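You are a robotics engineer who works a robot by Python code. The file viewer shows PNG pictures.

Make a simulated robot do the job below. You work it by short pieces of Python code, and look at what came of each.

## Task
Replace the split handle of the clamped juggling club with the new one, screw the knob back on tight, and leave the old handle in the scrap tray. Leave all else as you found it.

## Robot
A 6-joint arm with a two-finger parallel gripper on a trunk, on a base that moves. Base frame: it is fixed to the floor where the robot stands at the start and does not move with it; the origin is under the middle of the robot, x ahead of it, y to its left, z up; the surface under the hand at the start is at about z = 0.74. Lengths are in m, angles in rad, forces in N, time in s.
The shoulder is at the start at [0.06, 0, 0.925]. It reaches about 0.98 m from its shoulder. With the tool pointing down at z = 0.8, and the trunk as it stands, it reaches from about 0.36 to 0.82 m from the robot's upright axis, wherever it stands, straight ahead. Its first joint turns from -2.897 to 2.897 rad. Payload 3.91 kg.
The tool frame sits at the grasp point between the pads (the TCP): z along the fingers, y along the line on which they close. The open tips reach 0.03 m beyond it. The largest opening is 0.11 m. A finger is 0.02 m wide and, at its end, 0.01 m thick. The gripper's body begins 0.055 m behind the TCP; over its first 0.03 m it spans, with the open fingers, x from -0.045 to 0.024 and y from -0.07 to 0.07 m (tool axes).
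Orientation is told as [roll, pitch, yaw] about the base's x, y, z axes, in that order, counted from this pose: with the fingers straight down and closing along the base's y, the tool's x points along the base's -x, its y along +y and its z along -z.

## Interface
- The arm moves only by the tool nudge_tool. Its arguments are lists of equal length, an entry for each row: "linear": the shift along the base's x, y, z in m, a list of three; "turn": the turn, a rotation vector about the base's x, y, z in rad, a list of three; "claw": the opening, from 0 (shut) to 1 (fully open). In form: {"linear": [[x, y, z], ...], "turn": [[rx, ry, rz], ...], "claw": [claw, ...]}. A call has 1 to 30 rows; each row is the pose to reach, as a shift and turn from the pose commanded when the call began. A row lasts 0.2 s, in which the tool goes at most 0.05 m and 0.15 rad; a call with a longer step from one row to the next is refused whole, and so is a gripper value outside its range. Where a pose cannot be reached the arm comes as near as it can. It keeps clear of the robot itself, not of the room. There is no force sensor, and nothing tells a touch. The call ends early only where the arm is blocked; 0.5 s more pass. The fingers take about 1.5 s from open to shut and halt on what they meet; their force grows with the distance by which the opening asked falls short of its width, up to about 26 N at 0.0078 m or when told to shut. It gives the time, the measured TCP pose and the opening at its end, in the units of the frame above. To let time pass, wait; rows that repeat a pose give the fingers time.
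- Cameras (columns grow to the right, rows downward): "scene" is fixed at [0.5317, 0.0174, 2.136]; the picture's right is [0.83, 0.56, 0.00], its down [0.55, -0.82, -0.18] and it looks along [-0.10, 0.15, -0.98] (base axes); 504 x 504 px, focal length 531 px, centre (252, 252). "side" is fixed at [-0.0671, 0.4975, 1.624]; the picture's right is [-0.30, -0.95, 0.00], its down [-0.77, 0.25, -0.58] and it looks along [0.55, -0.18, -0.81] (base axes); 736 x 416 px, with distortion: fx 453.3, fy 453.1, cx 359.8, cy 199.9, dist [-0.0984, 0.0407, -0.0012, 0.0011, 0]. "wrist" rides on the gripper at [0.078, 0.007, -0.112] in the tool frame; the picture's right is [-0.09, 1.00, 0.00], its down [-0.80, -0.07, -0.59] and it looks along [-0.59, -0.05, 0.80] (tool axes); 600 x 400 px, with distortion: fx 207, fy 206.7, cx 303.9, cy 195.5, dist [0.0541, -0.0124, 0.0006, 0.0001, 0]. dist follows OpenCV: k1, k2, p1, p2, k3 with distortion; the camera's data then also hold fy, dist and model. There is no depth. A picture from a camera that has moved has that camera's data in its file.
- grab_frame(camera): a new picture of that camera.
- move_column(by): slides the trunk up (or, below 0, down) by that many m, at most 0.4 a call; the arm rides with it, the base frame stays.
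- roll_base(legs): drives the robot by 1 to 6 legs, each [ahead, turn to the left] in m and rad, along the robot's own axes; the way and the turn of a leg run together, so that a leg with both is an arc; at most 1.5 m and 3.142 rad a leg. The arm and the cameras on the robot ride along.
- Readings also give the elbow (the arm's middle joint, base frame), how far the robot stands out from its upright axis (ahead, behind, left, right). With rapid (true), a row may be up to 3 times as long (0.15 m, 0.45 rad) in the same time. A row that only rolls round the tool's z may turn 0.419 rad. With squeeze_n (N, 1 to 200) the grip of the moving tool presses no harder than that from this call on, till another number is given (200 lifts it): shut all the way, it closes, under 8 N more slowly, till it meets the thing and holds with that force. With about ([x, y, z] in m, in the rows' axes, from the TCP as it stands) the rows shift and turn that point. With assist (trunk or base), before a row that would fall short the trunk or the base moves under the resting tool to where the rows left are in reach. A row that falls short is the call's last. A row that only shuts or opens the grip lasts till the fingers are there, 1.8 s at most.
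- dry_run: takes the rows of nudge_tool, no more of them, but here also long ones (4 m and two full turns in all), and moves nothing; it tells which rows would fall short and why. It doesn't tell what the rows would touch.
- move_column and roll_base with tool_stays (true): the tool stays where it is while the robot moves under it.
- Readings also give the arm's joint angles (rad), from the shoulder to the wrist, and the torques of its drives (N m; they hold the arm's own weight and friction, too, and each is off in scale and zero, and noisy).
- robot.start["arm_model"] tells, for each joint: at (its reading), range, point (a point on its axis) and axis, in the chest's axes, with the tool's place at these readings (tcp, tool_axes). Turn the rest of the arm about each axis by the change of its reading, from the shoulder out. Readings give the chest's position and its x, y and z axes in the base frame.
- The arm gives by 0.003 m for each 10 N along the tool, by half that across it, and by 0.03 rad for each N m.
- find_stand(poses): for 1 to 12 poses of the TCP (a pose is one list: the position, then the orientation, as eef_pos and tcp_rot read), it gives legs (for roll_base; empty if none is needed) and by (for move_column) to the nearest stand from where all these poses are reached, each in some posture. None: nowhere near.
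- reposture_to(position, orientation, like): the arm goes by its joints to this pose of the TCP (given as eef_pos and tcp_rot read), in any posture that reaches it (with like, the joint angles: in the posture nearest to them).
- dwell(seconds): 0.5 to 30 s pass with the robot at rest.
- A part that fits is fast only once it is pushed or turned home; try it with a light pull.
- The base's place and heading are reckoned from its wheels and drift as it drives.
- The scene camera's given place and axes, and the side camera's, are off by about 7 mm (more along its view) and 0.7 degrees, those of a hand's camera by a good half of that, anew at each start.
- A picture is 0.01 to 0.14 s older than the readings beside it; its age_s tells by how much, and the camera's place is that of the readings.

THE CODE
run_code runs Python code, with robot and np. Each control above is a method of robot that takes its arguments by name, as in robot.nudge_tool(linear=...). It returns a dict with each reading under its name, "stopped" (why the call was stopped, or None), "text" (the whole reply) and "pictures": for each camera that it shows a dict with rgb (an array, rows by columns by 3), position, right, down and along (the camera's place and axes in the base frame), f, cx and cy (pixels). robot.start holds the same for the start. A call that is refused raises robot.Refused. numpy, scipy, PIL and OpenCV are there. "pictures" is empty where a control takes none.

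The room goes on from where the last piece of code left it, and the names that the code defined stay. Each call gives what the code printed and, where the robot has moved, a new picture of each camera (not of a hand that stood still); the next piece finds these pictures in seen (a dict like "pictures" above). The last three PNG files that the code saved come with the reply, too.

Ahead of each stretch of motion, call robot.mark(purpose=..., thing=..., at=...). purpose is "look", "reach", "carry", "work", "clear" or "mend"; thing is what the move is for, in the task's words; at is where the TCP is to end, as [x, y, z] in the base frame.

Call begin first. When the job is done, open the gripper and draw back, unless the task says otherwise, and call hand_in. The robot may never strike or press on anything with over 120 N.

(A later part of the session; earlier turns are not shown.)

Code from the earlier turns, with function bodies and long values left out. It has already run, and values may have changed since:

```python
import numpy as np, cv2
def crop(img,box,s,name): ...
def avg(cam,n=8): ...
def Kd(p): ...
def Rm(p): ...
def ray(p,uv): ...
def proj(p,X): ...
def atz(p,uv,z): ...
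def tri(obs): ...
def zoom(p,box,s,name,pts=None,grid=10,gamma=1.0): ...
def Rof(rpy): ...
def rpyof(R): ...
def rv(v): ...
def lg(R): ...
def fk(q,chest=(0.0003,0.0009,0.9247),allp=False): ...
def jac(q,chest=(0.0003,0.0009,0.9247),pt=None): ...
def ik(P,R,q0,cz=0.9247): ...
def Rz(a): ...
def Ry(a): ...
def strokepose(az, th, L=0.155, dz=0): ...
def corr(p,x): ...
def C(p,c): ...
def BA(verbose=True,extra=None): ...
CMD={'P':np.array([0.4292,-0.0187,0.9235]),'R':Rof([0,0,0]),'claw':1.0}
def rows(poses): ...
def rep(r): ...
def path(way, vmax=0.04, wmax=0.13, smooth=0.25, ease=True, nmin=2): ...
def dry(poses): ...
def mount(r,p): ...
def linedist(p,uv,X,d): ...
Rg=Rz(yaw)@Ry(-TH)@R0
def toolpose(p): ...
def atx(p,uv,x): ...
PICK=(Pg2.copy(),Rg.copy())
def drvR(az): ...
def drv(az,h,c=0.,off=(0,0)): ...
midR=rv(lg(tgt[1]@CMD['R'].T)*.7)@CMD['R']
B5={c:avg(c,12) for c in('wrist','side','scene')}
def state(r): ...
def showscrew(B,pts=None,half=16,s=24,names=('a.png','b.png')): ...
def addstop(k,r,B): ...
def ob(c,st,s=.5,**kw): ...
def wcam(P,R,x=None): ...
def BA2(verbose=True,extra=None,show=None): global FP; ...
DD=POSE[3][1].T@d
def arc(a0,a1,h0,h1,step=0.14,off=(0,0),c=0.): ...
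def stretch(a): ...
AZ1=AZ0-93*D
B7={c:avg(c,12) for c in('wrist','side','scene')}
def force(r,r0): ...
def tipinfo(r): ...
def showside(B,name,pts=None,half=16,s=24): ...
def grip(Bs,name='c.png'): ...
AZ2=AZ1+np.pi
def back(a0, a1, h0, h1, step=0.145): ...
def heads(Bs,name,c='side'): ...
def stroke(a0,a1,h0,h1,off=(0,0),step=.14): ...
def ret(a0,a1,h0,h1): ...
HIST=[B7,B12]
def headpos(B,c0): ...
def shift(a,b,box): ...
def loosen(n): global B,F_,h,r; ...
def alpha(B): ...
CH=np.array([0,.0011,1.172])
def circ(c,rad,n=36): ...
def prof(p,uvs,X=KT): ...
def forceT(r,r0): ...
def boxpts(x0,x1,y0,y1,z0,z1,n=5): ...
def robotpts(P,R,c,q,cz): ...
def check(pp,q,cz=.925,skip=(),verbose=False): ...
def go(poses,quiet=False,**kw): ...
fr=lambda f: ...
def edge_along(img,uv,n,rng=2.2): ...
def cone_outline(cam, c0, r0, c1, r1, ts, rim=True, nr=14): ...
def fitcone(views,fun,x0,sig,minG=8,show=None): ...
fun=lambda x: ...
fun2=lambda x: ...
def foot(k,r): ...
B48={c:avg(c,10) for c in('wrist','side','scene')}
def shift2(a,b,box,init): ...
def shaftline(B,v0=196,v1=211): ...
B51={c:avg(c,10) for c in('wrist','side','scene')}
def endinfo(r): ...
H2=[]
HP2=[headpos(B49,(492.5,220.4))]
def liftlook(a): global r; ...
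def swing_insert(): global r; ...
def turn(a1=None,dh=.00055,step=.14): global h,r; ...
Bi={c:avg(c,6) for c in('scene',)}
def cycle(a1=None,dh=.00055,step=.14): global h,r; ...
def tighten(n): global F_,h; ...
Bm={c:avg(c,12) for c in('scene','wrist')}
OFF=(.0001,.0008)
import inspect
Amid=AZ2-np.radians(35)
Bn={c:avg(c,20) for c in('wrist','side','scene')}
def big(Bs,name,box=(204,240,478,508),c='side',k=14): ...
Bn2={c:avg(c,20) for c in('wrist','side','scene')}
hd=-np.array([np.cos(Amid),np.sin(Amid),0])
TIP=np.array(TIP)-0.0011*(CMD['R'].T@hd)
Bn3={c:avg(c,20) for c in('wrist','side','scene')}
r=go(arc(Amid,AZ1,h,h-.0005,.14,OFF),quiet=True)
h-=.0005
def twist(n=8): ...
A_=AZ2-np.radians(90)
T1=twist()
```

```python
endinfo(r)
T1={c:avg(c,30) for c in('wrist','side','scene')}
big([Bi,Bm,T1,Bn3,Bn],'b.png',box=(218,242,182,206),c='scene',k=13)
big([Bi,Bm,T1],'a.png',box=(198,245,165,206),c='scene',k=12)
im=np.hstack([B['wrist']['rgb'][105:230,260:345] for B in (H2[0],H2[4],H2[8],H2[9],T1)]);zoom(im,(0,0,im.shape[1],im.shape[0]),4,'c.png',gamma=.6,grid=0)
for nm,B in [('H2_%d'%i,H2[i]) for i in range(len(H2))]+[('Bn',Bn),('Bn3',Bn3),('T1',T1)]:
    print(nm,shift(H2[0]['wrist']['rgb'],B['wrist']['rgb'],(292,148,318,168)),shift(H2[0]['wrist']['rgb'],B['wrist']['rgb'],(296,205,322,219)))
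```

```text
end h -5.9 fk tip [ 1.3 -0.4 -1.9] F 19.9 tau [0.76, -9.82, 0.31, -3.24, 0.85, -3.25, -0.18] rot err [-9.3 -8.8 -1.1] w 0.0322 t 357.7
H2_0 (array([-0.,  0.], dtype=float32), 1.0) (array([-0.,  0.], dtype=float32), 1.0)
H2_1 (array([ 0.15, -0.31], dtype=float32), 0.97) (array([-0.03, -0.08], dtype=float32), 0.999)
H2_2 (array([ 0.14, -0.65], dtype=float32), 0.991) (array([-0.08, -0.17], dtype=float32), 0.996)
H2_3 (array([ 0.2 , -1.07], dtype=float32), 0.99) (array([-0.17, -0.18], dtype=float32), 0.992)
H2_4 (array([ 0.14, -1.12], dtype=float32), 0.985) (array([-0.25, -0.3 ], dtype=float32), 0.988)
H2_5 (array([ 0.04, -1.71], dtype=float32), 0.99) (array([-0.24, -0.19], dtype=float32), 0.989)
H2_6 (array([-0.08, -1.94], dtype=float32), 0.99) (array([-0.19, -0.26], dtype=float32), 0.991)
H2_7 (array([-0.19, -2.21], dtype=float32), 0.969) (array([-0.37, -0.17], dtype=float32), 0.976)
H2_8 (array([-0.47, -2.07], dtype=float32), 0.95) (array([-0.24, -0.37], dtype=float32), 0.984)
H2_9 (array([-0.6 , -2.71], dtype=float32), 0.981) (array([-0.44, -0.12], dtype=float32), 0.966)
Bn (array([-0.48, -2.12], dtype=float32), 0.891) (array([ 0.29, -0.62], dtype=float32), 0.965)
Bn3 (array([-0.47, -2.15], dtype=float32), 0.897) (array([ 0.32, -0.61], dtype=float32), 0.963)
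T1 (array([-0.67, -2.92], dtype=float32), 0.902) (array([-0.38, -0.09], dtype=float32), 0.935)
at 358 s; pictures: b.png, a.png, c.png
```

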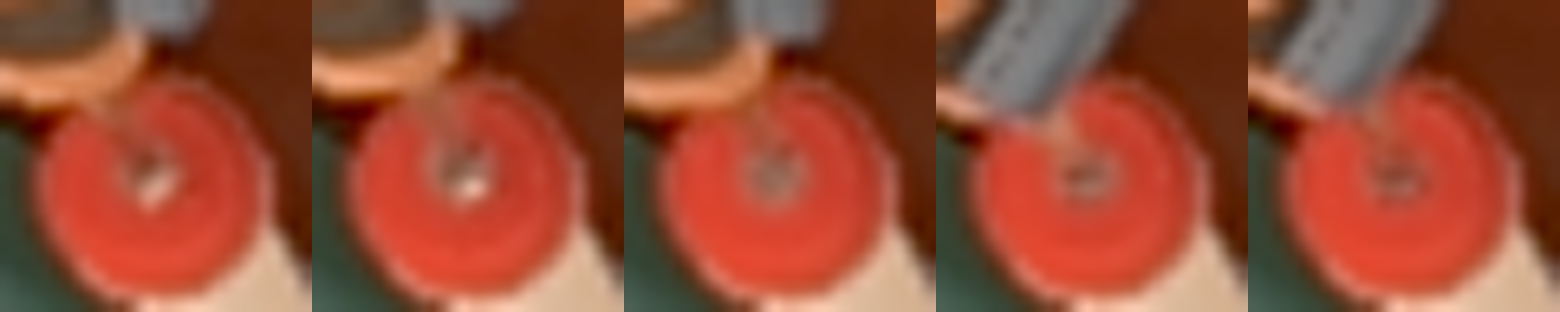

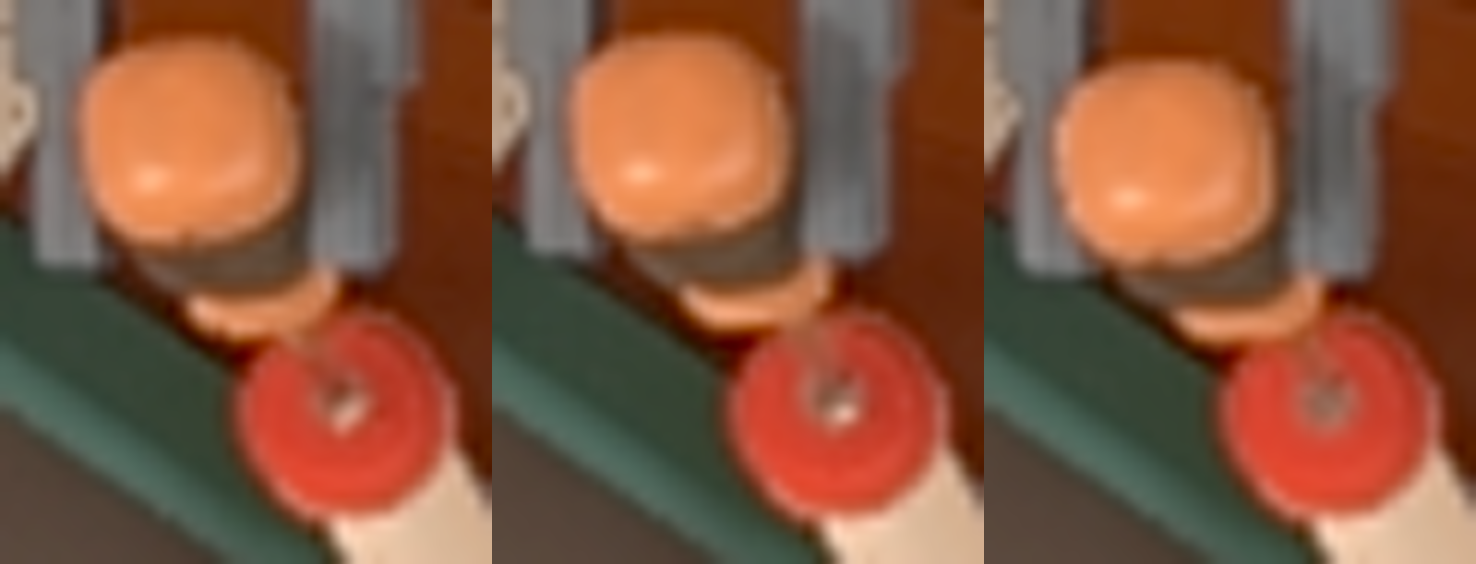

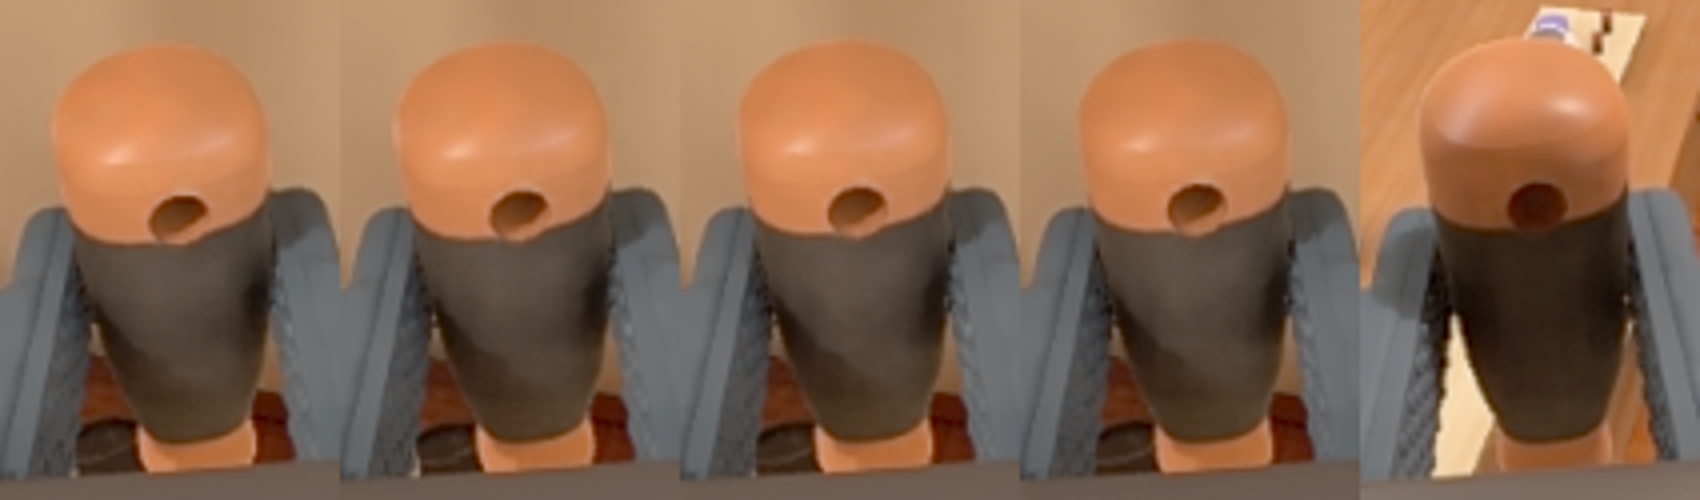

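```python
robot.mark(purpose="mend",thing="knob screw (re-seat the driver tip)",at=[float(x) for x in drv(AZ2,h)[0]])
p1=[drv(AZ2,h+z,0,OFF) for z in(.004,.007)]
hd=-np.array([np.cos(AZ2),np.sin(AZ2),0])
TIP=np.array(TIP)-0.0016*(CMD['R'].T@hd)+np.array([0,-.0014,0])
print(TIP)
r=go(p1+[drv(AZ2,h+z,0,OFF) for z in(.0085,.007,.004,.002,.001)],quiet=True)
Fi=endinfo(r)
T2={c:avg(c,30) for c in('wrist','scene')}
big([Bi,Bm,T1,T2,Bn3],'b.png',box=(218,242,182,206),c='scene',k=13)
```

```text
[-0.1593 -0.0016  0.0569]
end h -5.9 fk tip [ 0.4 -1.1 -4.4] F 5.0 tau [-0.24, -14.02, 0.24, -3.77, 0.01, 0.02, -0.06] rot err [-4.5 -2.8 -2.9] w 0.0322 t 359.3
at 359 s; pictures: scene, wrist, side, b.png
```

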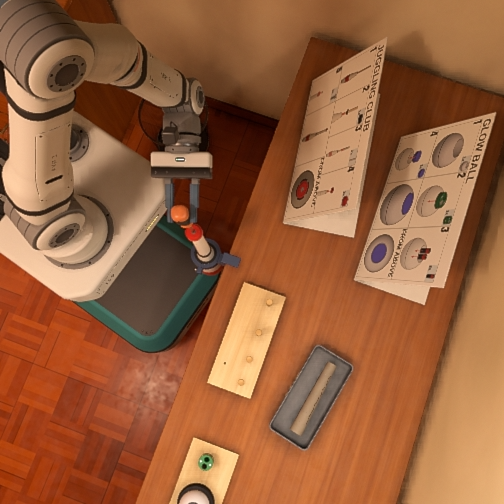

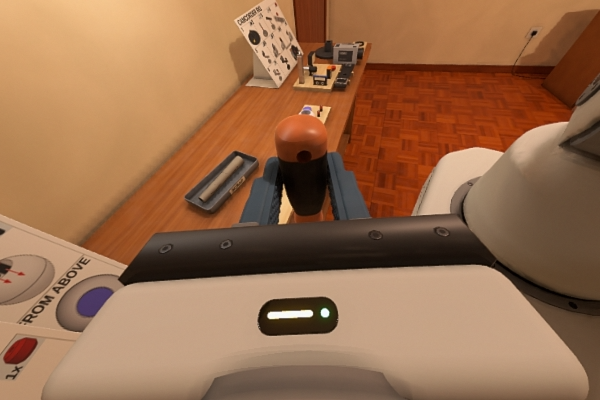

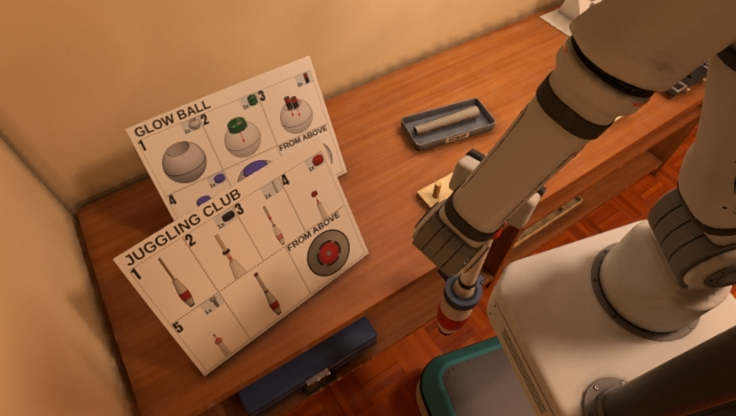

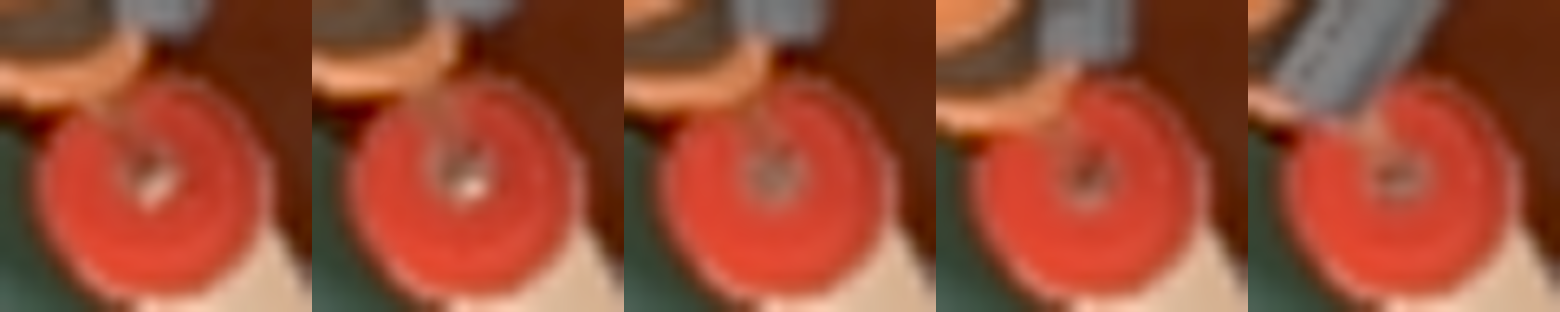

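```python
robot.mark(purpose="work",thing="knob screw (screw in tight)",at=[float(x) for x in drv(A_,h)[0]])
DD_old=np.array(DD).copy();print(DD_old)
DDn=DD_old/np.linalg.norm(DD_old)-0.026*(CMD['R'].T@hd)+np.array([0,-.006,0])
pa=arc(AZ2,A_,h,h-.0003,.12,OFF)
DD=DDn
pb=arc(AZ2,A_,h,h-.0003,.12,OFF)
pp=[]
for i,(a,b) in enumerate(zip(pa,pb)):
    f=min(1,(i+1)/5);Rm_=rv(lg(b[1]@a[1].T)*f)@a[1];tip=a[0]+a[1]@TIP
    pp.append((tip-Rm_@TIP,Rm_,0))
print(np.degrees(lg(pb[-1][1]@pa[-1][1].T)))
r=go(pp,quiet=True);h-=.0003
F_=endinfo(r)
T3=twist(15)
grip([H2[-1],T2,T3])
big([Bn3,T3,B51],'a.png',k=12)
```

```text
[-0.96   -0.0028  0.2801]
[-0.5492  1.4267  0.0951]
end h -6.2 fk tip [-0.5 -0.2 -4.4] F 5.8 tau [0.25, -18.61, 0.13, -4.62, -0.01, -0.15, -0.07] rot err [-0.2  1.7  7. ] w 0.0322 t 362.5
grip (array([-1.18, -3.55], dtype=float32), 0.939) (array([-0.24, -0.12], dtype=float32), 0.943)
at 362 s; pictures: scene, wrist, side, c.png, a.png
```

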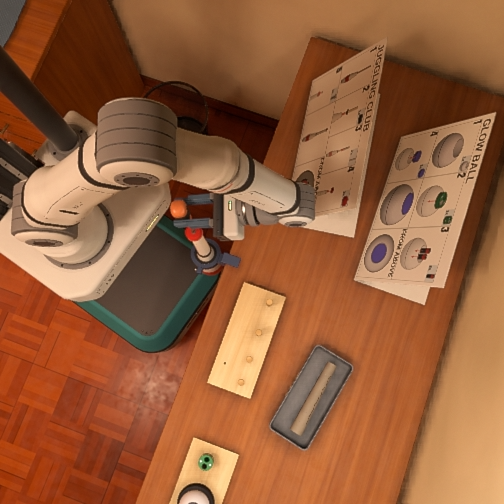

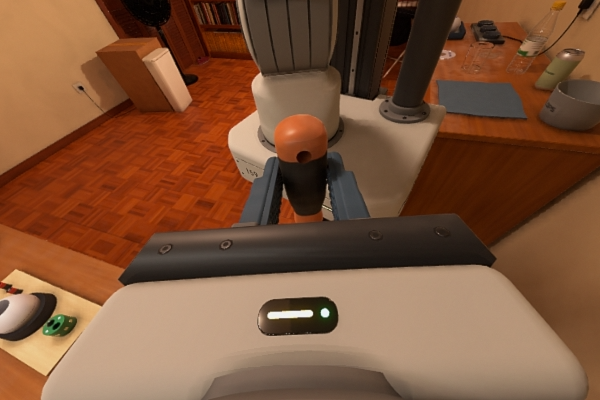

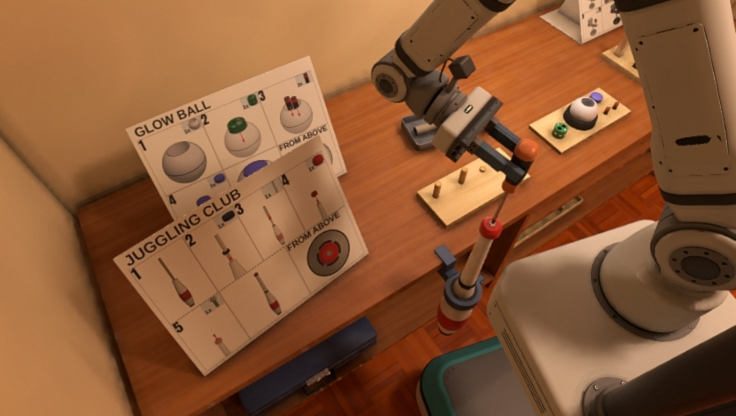

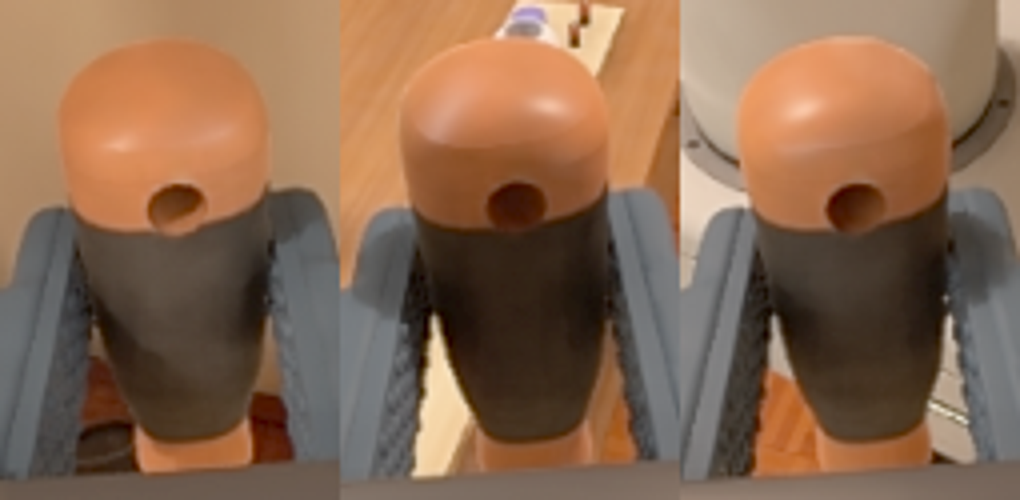

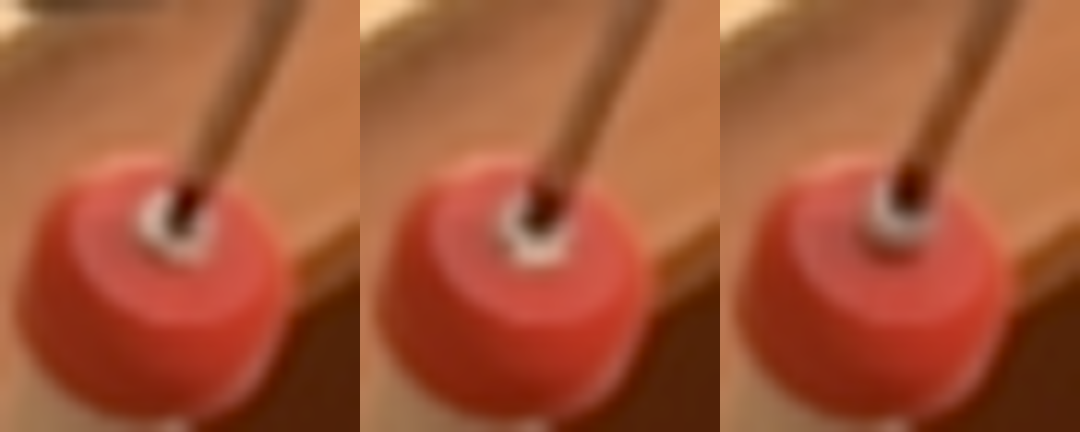

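```python
A2_=A_-np.radians(45)
robot.mark(purpose="work",thing="knob screw (screw in tight)",at=[float(x) for x in drv(A2_,h)[0]])
r=go(arc(A_,A2_,h,h-.0008,.12,OFF),quiet=True);h-=.0008
F_=endinfo(r)
T4=twist(15)
grip([H2[-1],T3,T4])
big([T3,T4,B51],'a.png',k=12)
```

```text
end h -7.0 fk tip [-0.7  0.4 -4.4] F 9.5 tau [1.66, -15.77, 0.17, -3.85, 0.29, -0.96, 0.12] rot err [ 2.5  3.5 22. ] w 0.0322 t 364.5
grip (array([-1.17, -3.59], dtype=float32), 0.944) (array([-0.24, -0.16], dtype=float32), 0.959)
at 365 s; pictures: scene, wrist, side, c.png, a.png
```

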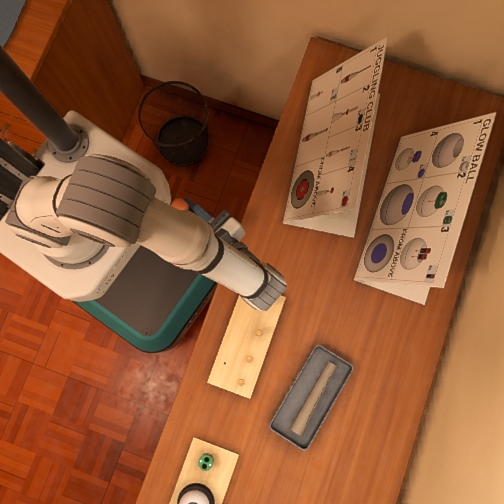

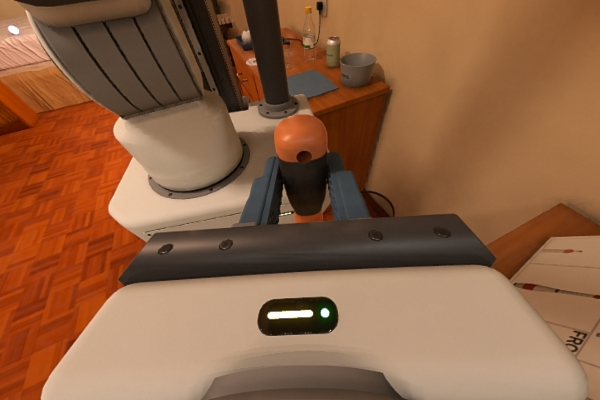

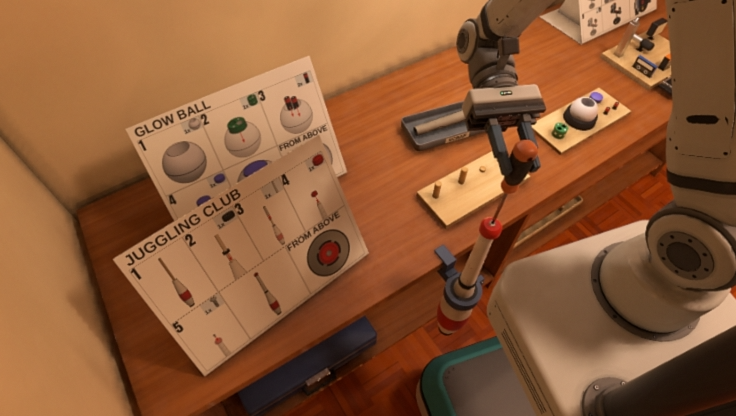

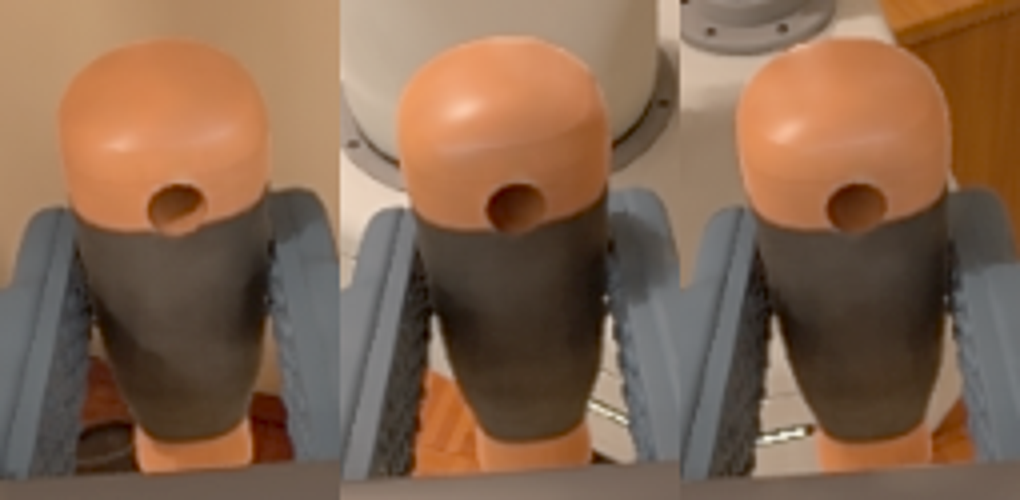

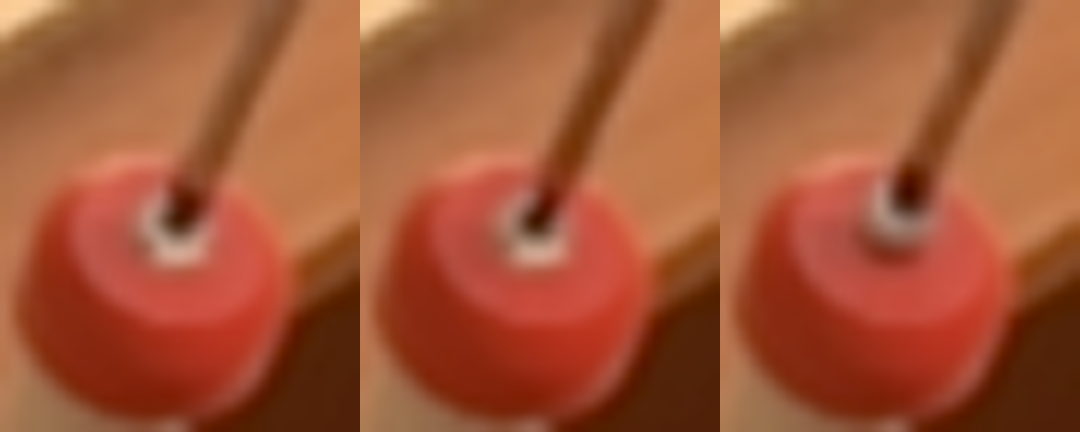

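```python
A3_=A2_-np.radians(12)
robot.mark(purpose="work",thing="knob screw (screw in tight)",at=[float(x) for x in drv(A3_,h)[0]])
r=go([drv(A2_+(A3_-A2_)*f,h-.0002*f,0,OFF) for f in(.25,.6,.9,1)],quiet=True);h-=.0002
F_=endinfo(r)
T5=twist(15)
grip([T3,T4,T5])
big([T3,T4,T5],'a.png',k=12)
print(r['text'])
```

```text
end h -7.2 fk tip [-0.4  0.2 -4.8] F 13.6 tau [1.4, -13.75, 0.2, -3.33, 0.1, -1.88, 0.11] rot err [ 2.4  4.5 30.4] w 0.0322 t 365.5
grip (array([-1.08, -3.61], dtype=float32), 0.944) (array([-0.14, -0.21], dtype=float32), 0.959)
time: 365.5
eef_pos: [0.2741, 0.1443, 1.1409]
tcp_rot: [0.037, 1.321, -0.332]
gripper_width: 0.0322
joint angles: [-0.18, 0.476, 0.0, 2.234, 0.536, 1.689, 0.213]
joint torques: [1.4, -13.75, 0.2, -3.33, 0.1, -1.88, 0.11]
elbow: [0.2761, 0.0412, 1.5146]
joints allow a turn about the tool's z of: [2.793, -3.142]
trunk travel left (down, up): [-0.6, 0.01]
robot x, y, heading: [0.0013, 0.0003, 0.002]
stands out: [0.518, 0.26, 0.263, 0.263]
chest position: [-0.0006, -0.0007, 1.1735]
chest axes: [[1.0, 0.0, 0.0002], [0.0, 1.0, 0.0002], [-0.0002, -0.0002, 1.0]]
at 366 s; pictures: scene, wrist, side, c.png, a.png
```

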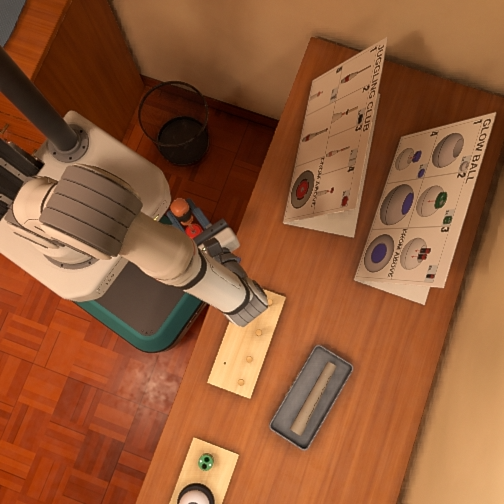

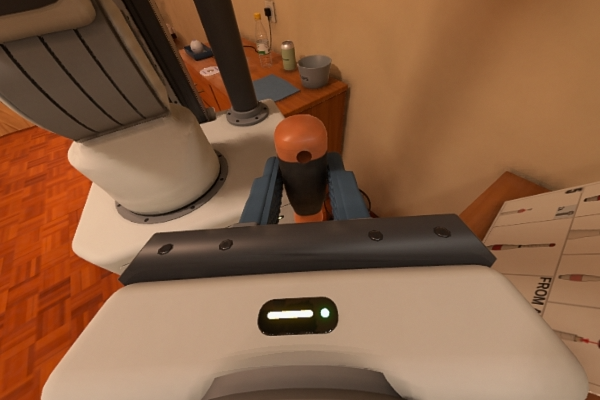

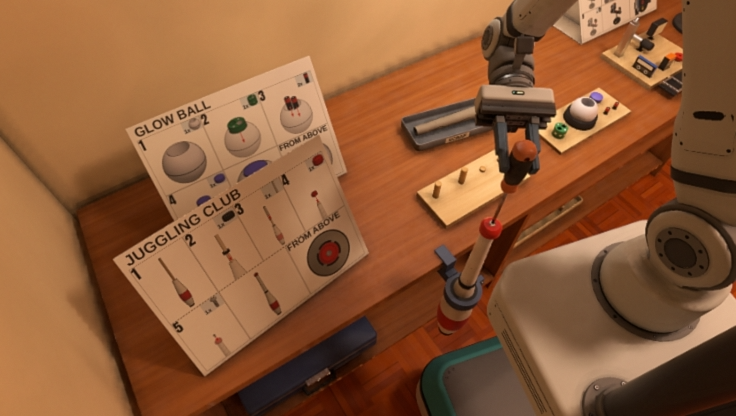

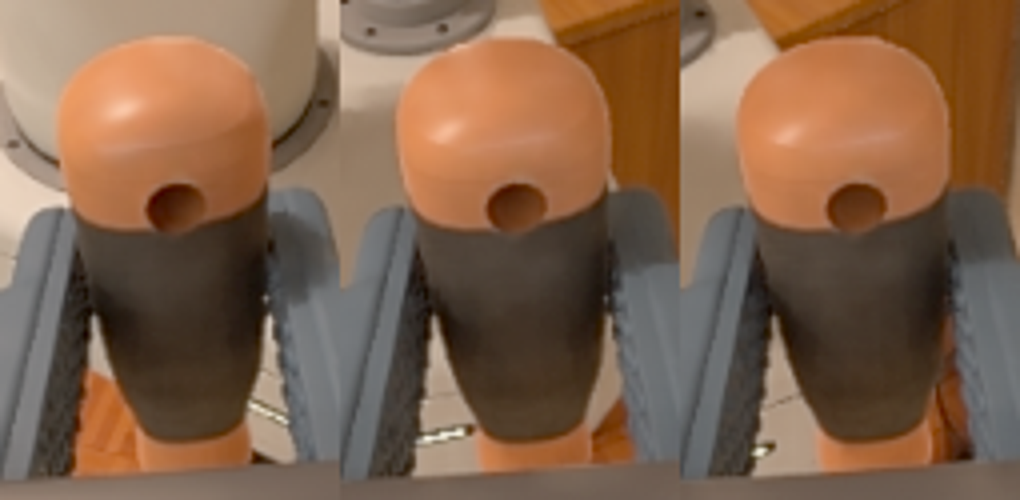

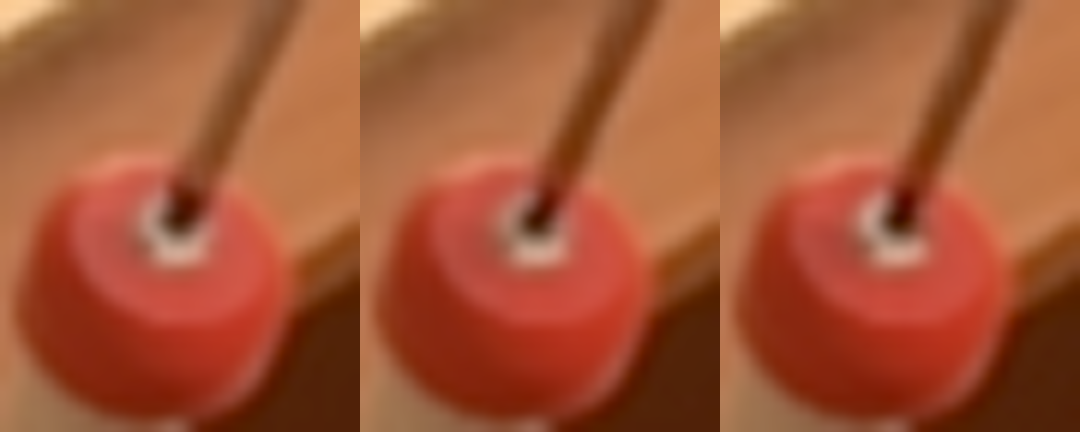

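```python
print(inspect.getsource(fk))
am=robot.start['arm_model'];print(am)
q=np.array(r['joint angles'])
def jac(q):
    P0,R0_=fk(q,CH);t0=P0+R0_@TIP;J=np.zeros((6,7))
    for i in range(7):
        d=q.copy();d[i]+=1e-5;P,R=fk(d,CH)
        J[:3,i]=(P+R@TIP-t0)/1e-5;J[3:,i]=lg(R@R0_.T)/1e-5
    return J
np.set_printoptions(precision=3,suppress=True)
print(jac(q).T)
print('cmd',CMD['P'],'meas',r['eef_pos'],r['tcp_rot'])
qc=ik(CMD['P']-[0,0,.0018],CMD['R'],q) if True else None
print(qc)
```

```text
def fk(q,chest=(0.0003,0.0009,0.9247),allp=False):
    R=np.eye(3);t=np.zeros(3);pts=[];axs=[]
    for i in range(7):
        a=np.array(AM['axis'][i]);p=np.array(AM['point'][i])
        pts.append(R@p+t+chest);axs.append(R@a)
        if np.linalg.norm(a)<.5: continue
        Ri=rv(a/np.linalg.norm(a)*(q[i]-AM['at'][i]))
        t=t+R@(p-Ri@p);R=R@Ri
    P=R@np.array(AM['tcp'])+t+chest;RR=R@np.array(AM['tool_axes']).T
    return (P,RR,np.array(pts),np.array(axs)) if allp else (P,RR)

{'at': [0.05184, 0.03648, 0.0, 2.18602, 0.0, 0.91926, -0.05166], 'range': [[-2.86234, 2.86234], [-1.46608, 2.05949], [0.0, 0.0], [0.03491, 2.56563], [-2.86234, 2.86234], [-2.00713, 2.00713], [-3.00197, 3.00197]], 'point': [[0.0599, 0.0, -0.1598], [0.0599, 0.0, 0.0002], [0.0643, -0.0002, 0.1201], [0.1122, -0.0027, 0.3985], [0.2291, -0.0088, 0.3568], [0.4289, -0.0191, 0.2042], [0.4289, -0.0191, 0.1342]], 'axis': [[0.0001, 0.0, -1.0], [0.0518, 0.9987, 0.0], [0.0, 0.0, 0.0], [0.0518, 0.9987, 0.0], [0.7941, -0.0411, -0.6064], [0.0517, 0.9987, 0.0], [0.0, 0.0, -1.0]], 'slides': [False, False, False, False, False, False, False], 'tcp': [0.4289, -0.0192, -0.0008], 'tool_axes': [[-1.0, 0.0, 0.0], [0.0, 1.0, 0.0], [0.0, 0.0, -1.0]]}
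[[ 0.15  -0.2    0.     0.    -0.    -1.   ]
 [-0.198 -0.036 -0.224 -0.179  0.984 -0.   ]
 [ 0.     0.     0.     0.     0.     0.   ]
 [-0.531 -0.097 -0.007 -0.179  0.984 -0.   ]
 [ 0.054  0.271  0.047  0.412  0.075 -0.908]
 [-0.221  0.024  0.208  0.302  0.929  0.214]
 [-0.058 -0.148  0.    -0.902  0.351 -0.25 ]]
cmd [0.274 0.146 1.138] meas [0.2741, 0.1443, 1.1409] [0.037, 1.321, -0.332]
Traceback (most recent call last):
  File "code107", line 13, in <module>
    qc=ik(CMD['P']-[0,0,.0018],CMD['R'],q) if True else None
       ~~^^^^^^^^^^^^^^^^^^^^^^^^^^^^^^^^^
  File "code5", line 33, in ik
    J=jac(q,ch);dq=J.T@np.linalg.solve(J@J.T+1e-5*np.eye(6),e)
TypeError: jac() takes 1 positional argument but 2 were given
at 366 s; pictures: none, as the robot has not moved
```

```python
def jac(q,ch=(0.0003,0.0009,0.9247)):
    P,R,pts,axs=fk(q,ch,True)
    return np.array([np.r_[np.cross(a,P-p),a] for p,a in zip(pts,axs)]).T
A4_=A3_-np.radians(10)
robot.mark(purpose="work",thing="knob screw (screw in tight)",at=[float(x) for x in drv(A4_,h)[0]])
r=go([drv(A3_+(A4_-A3_)*f,h,0,OFF) for f in(.25,.6,.9,1)],quiet=True)
F_=endinfo(r)
T6=twist(15)
grip([T4,T5,T6])
big([T4,T5,T6],'a.png',k=12)
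```

```text
end h -7.2 fk tip [-0.2  0.1 -4.7] F 9.3 tau [0.98, -13.38, 0.35, -4.01, 0.86, -0.93, -0.1] rot err [ 0.2 -0.5 28.6] w 0.0323 t 366.7
grip (array([-0.71, -3.77], dtype=float32), 0.956) (array([ 0.24, -0.36], dtype=float32), 0.943)
at 367 s; pictures: scene, wrist, side, c.png, a.png
```

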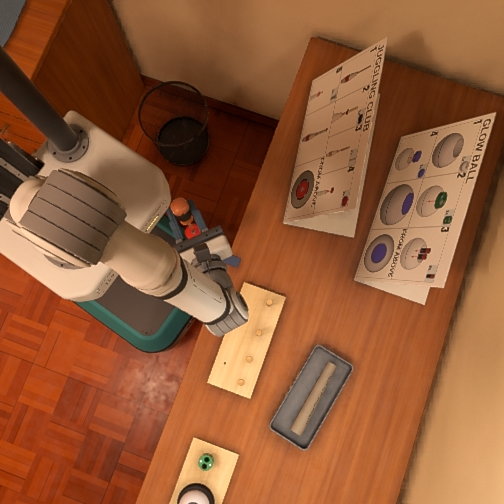

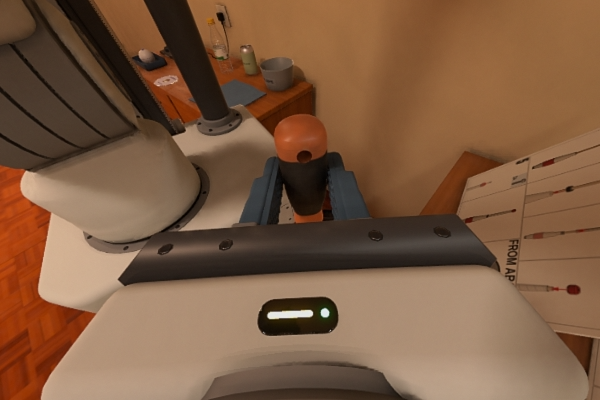

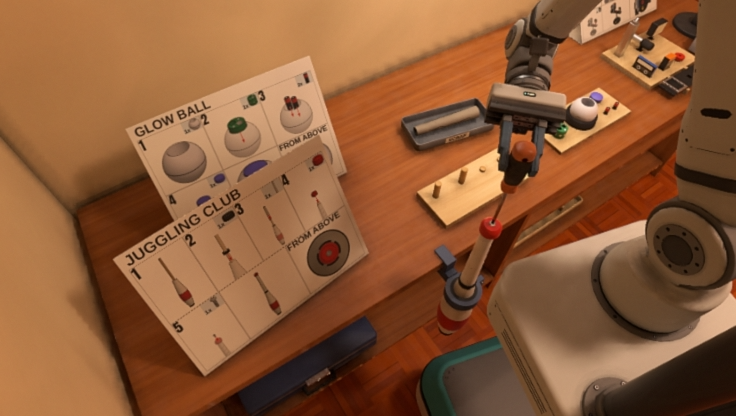

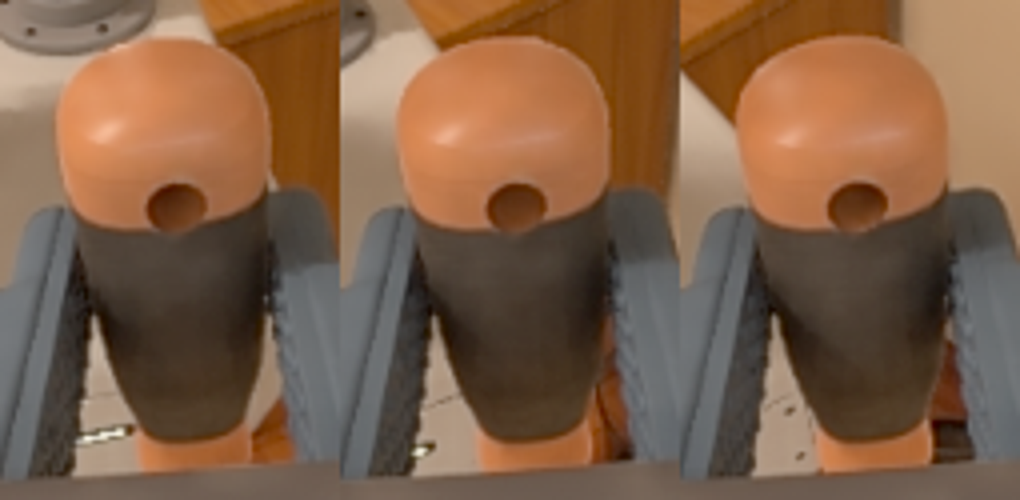

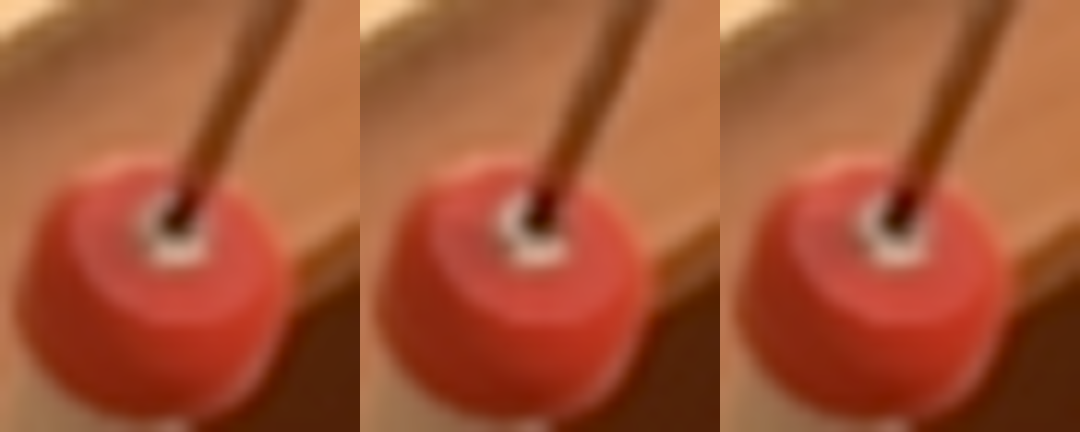

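```python
T6b={c:avg(c,30) for c in('wrist','side','scene')}
def hcrop(B): return B['side']['rgb'][218:228,487:497].astype(float)
Ls=[('T3',T3),('T4',T4),('T5',T5),('T6',T6),('T6b',T6b)]
for (n1,a),(n2,b) in zip(Ls,Ls[1:]):
    A_i,B_i=hcrop(a),hcrop(b);B_i*=A_i.mean()/B_i.mean()
    print(n1,n2,np.sqrt(((A_i-B_i)**2).mean()).round(2))
heads([T3,T4,T5,T6b,HIST[0]],'a.png')
big([T3,T4,T5,T6b,HIST[0]],'b.png',box=(210,340,430,510),k=4)
big([T6b,B5,B48,T2],'c.png',box=(215,285,180,245),c='scene',k=6)
print(shift(T5['wrist']['rgb'],T6b['wrist']['rgb'],(292,148,318,168)),shift(T4['wrist']['rgb'],T5['wrist']['rgb'],(292,148,318,168)))
```

```text
T3 T4 8.98
T4 T5 8.49
T5 T6 6.09
T6 T6b 0.43
(array([ 0.32, -0.16], dtype=float32), 0.977) (array([ 0.09, -0.03], dtype=float32), 0.995)
at 367 s; pictures: a.png, b.png, c.png
```

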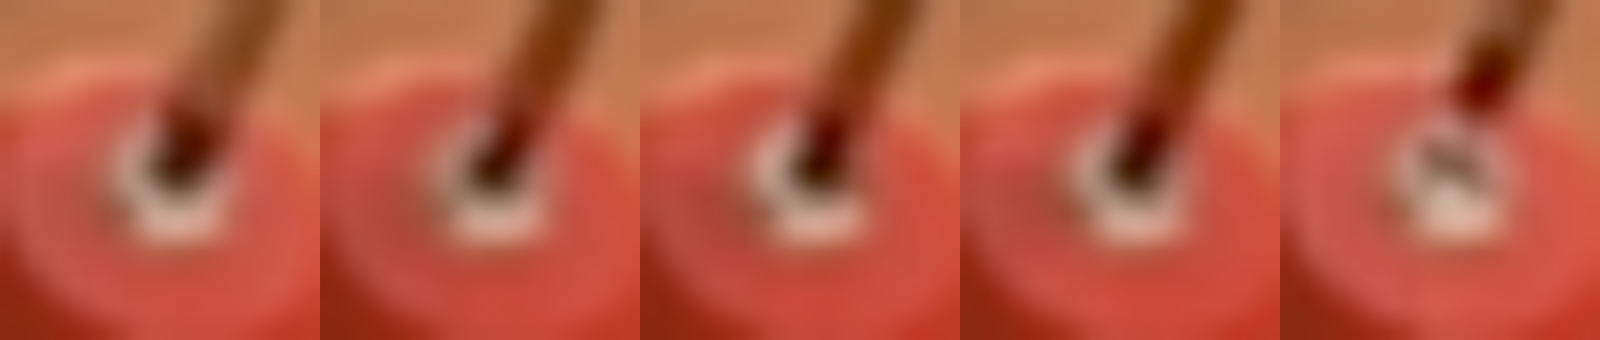

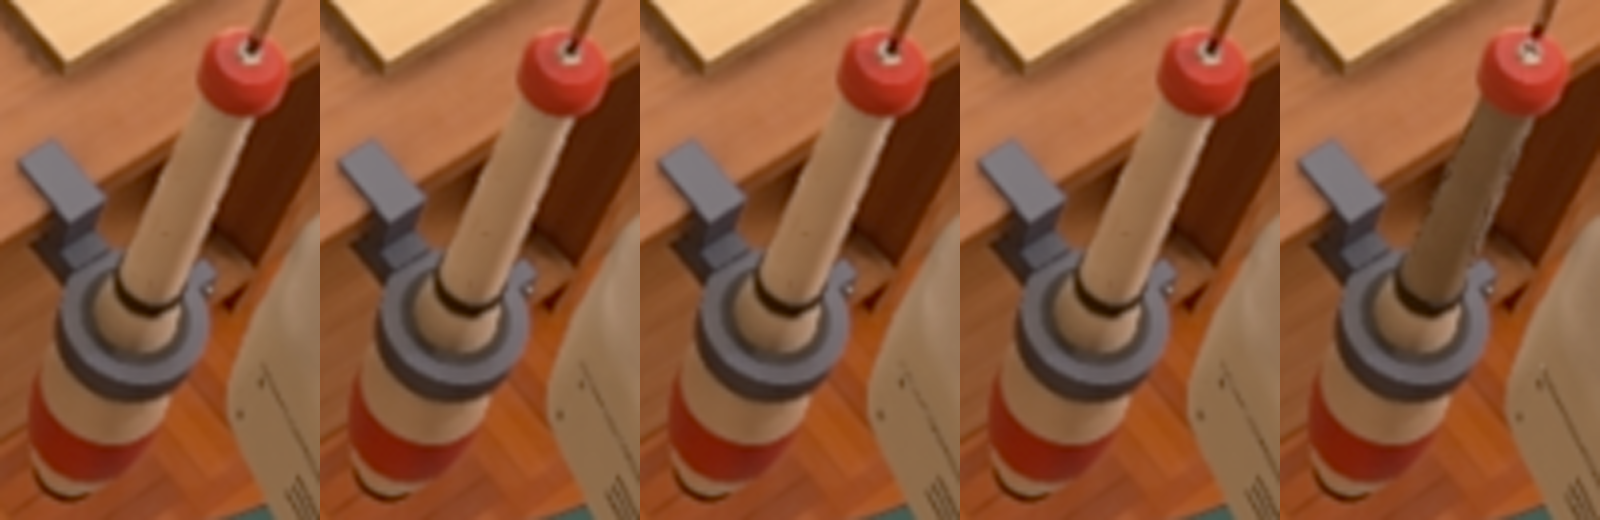

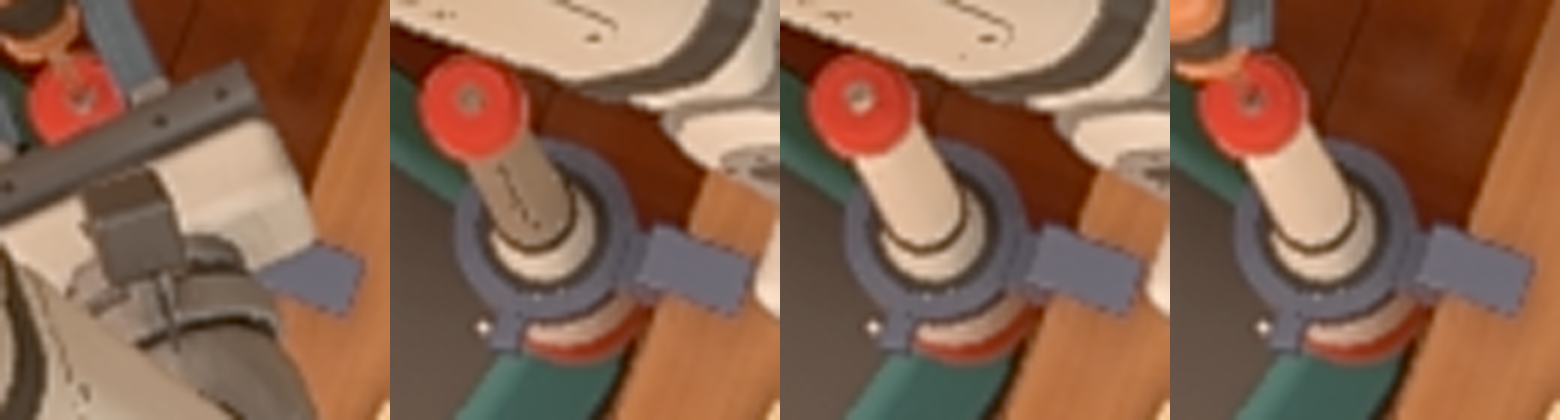

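```python
A5_=A4_-np.radians(11)
robot.mark(purpose="work",thing="knob screw (screw in tight)",at=[float(x) for x in drv(A5_,h)[0]])
r=go([drv(A4_+(A5_-A4_)*f,h-.0002*f,0,OFF) for f in(.25,.6,.9,1)],quiet=True);h-=.0002
F_=endinfo(r)
T7=twist(20)
print(shift(T6b['wrist']['rgb'],T7['wrist']['rgb'],(292,148,318,168)))
grip([T5,T6b,T7])
heads([T4,T5,T6b,T7,HIST[0]],'a.png')
```

```text
end h -7.4 fk tip [-1.  -0.3 -5.5] F 9.3 tau [1.16, -14.03, 0.31, -3.5, 0.76, -0.92, 0.01] rot err [ 3.9  3.3 31.8] w 0.0335 t 367.8
grip (array([ 3.23, -5.58], dtype=float32), 0.943) (array([ 4.28, -2.13], dtype=float32), 0.899)
(array([ 4.07, -1.83], dtype=float32), 0.949)
at 368 s; pictures: scene, wrist, side, c.png, a.png
```

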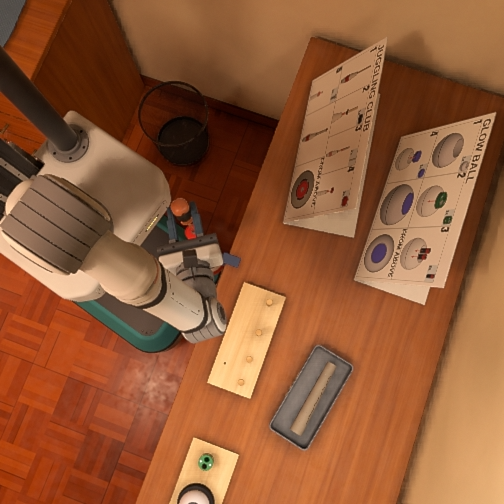

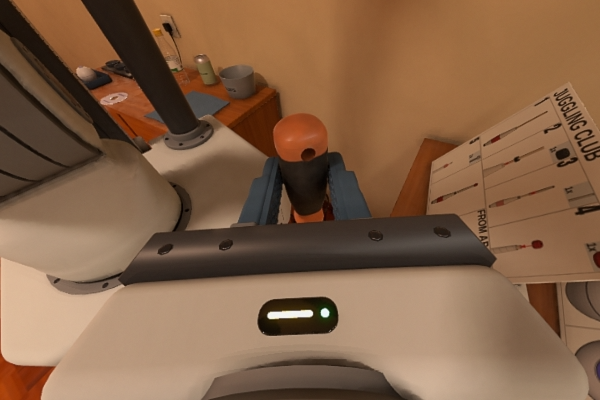

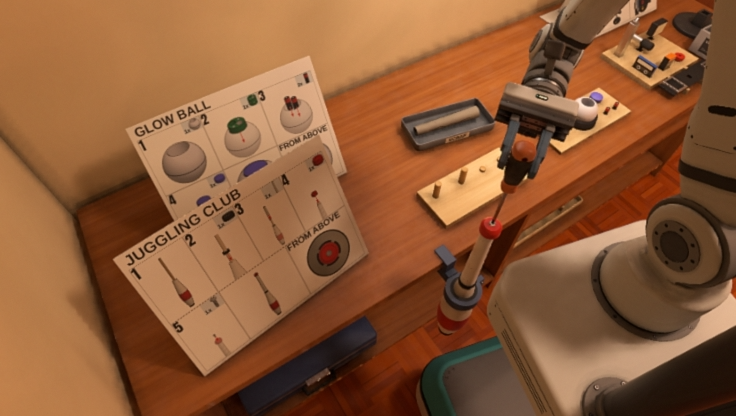

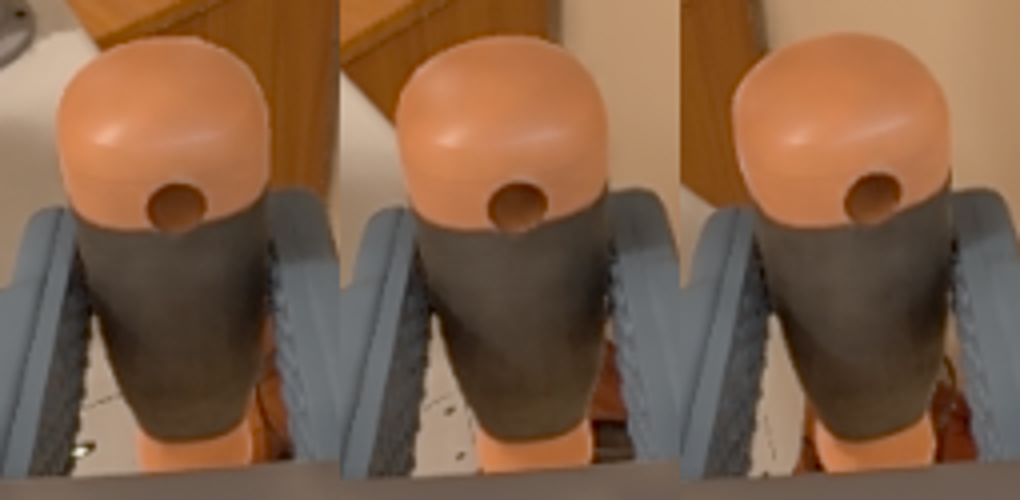

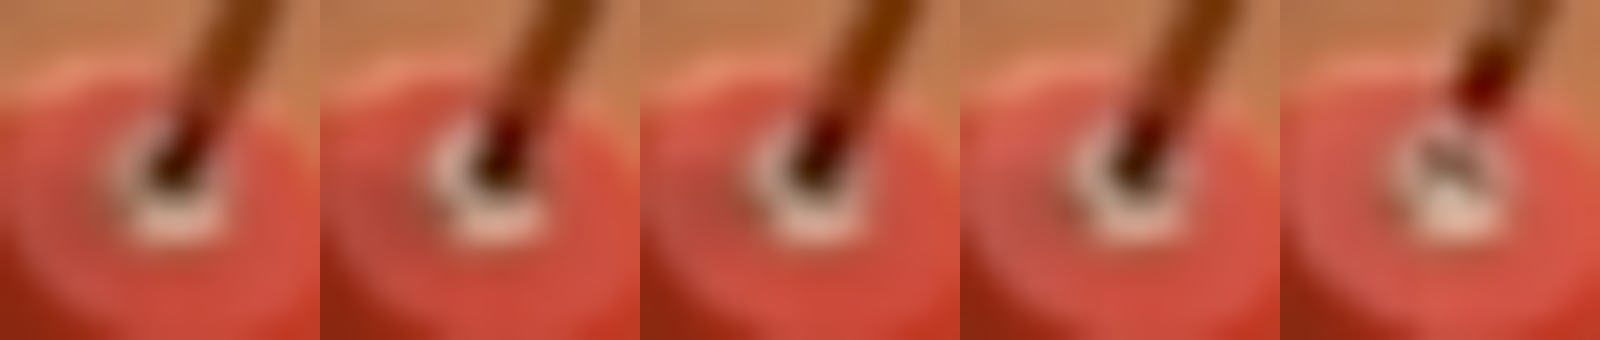

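```python
A6_=A5_+np.radians(3)
robot.mark(purpose="carry",thing="screwdriver (out of the screw and back to its place)",at=[0.425,0.184,0.774])
r=go([drv(A5_+np.radians(2),h+.001,0,OFF),drv(A6_,h+.004,0,OFF),drv(A6_,h+.010,0,OFF),drv(A6_,h+.017,0,OFF),drv(A6_,h+.020,0,OFF)],quiet=True)
endinfo(r)
T8={c:avg(c,20) for c in('wrist','side','scene')}
print(shift(T6b['wrist']['rgb'],T8['wrist']['rgb'],(292,148,318,168)),headpos(T8,HP2[-1]),headpos(HIST[0],HP2[-1]))
grip([B7,T7,T8])
heads([H2[-1],T8,HIST[0],HIST[1]],'a.png')
print(PICK, midR, Rg)
```

```text
end h -7.4 fk tip [ 1.   0.3 13.1] F -0.5 tau [0.41, -14.5, 0.26, -4.2, 0.37, 1.23, -0.14] rot err [-0.8 -5.8  1.3] w 0.0333 t 369.1
(array([ 4.08, -1.82], dtype=float32), 0.95) [491.998 222.556] [492.026 222.527]
(array([0.425, 0.184, 0.769]), array([[-0.942, -0.271,  0.2  ],
       [-0.265,  0.963,  0.056],
       [-0.208,  0.   , -0.978]])) [[-0.594 -0.515 -0.618]
 [-0.306  0.855 -0.418]
 [ 0.744 -0.059 -0.666]] [[-0.942 -0.271  0.2  ]
 [-0.265  0.963  0.056]
 [-0.208  0.    -0.978]]
at 369 s; pictures: scene, wrist, side, c.png, a.png
```

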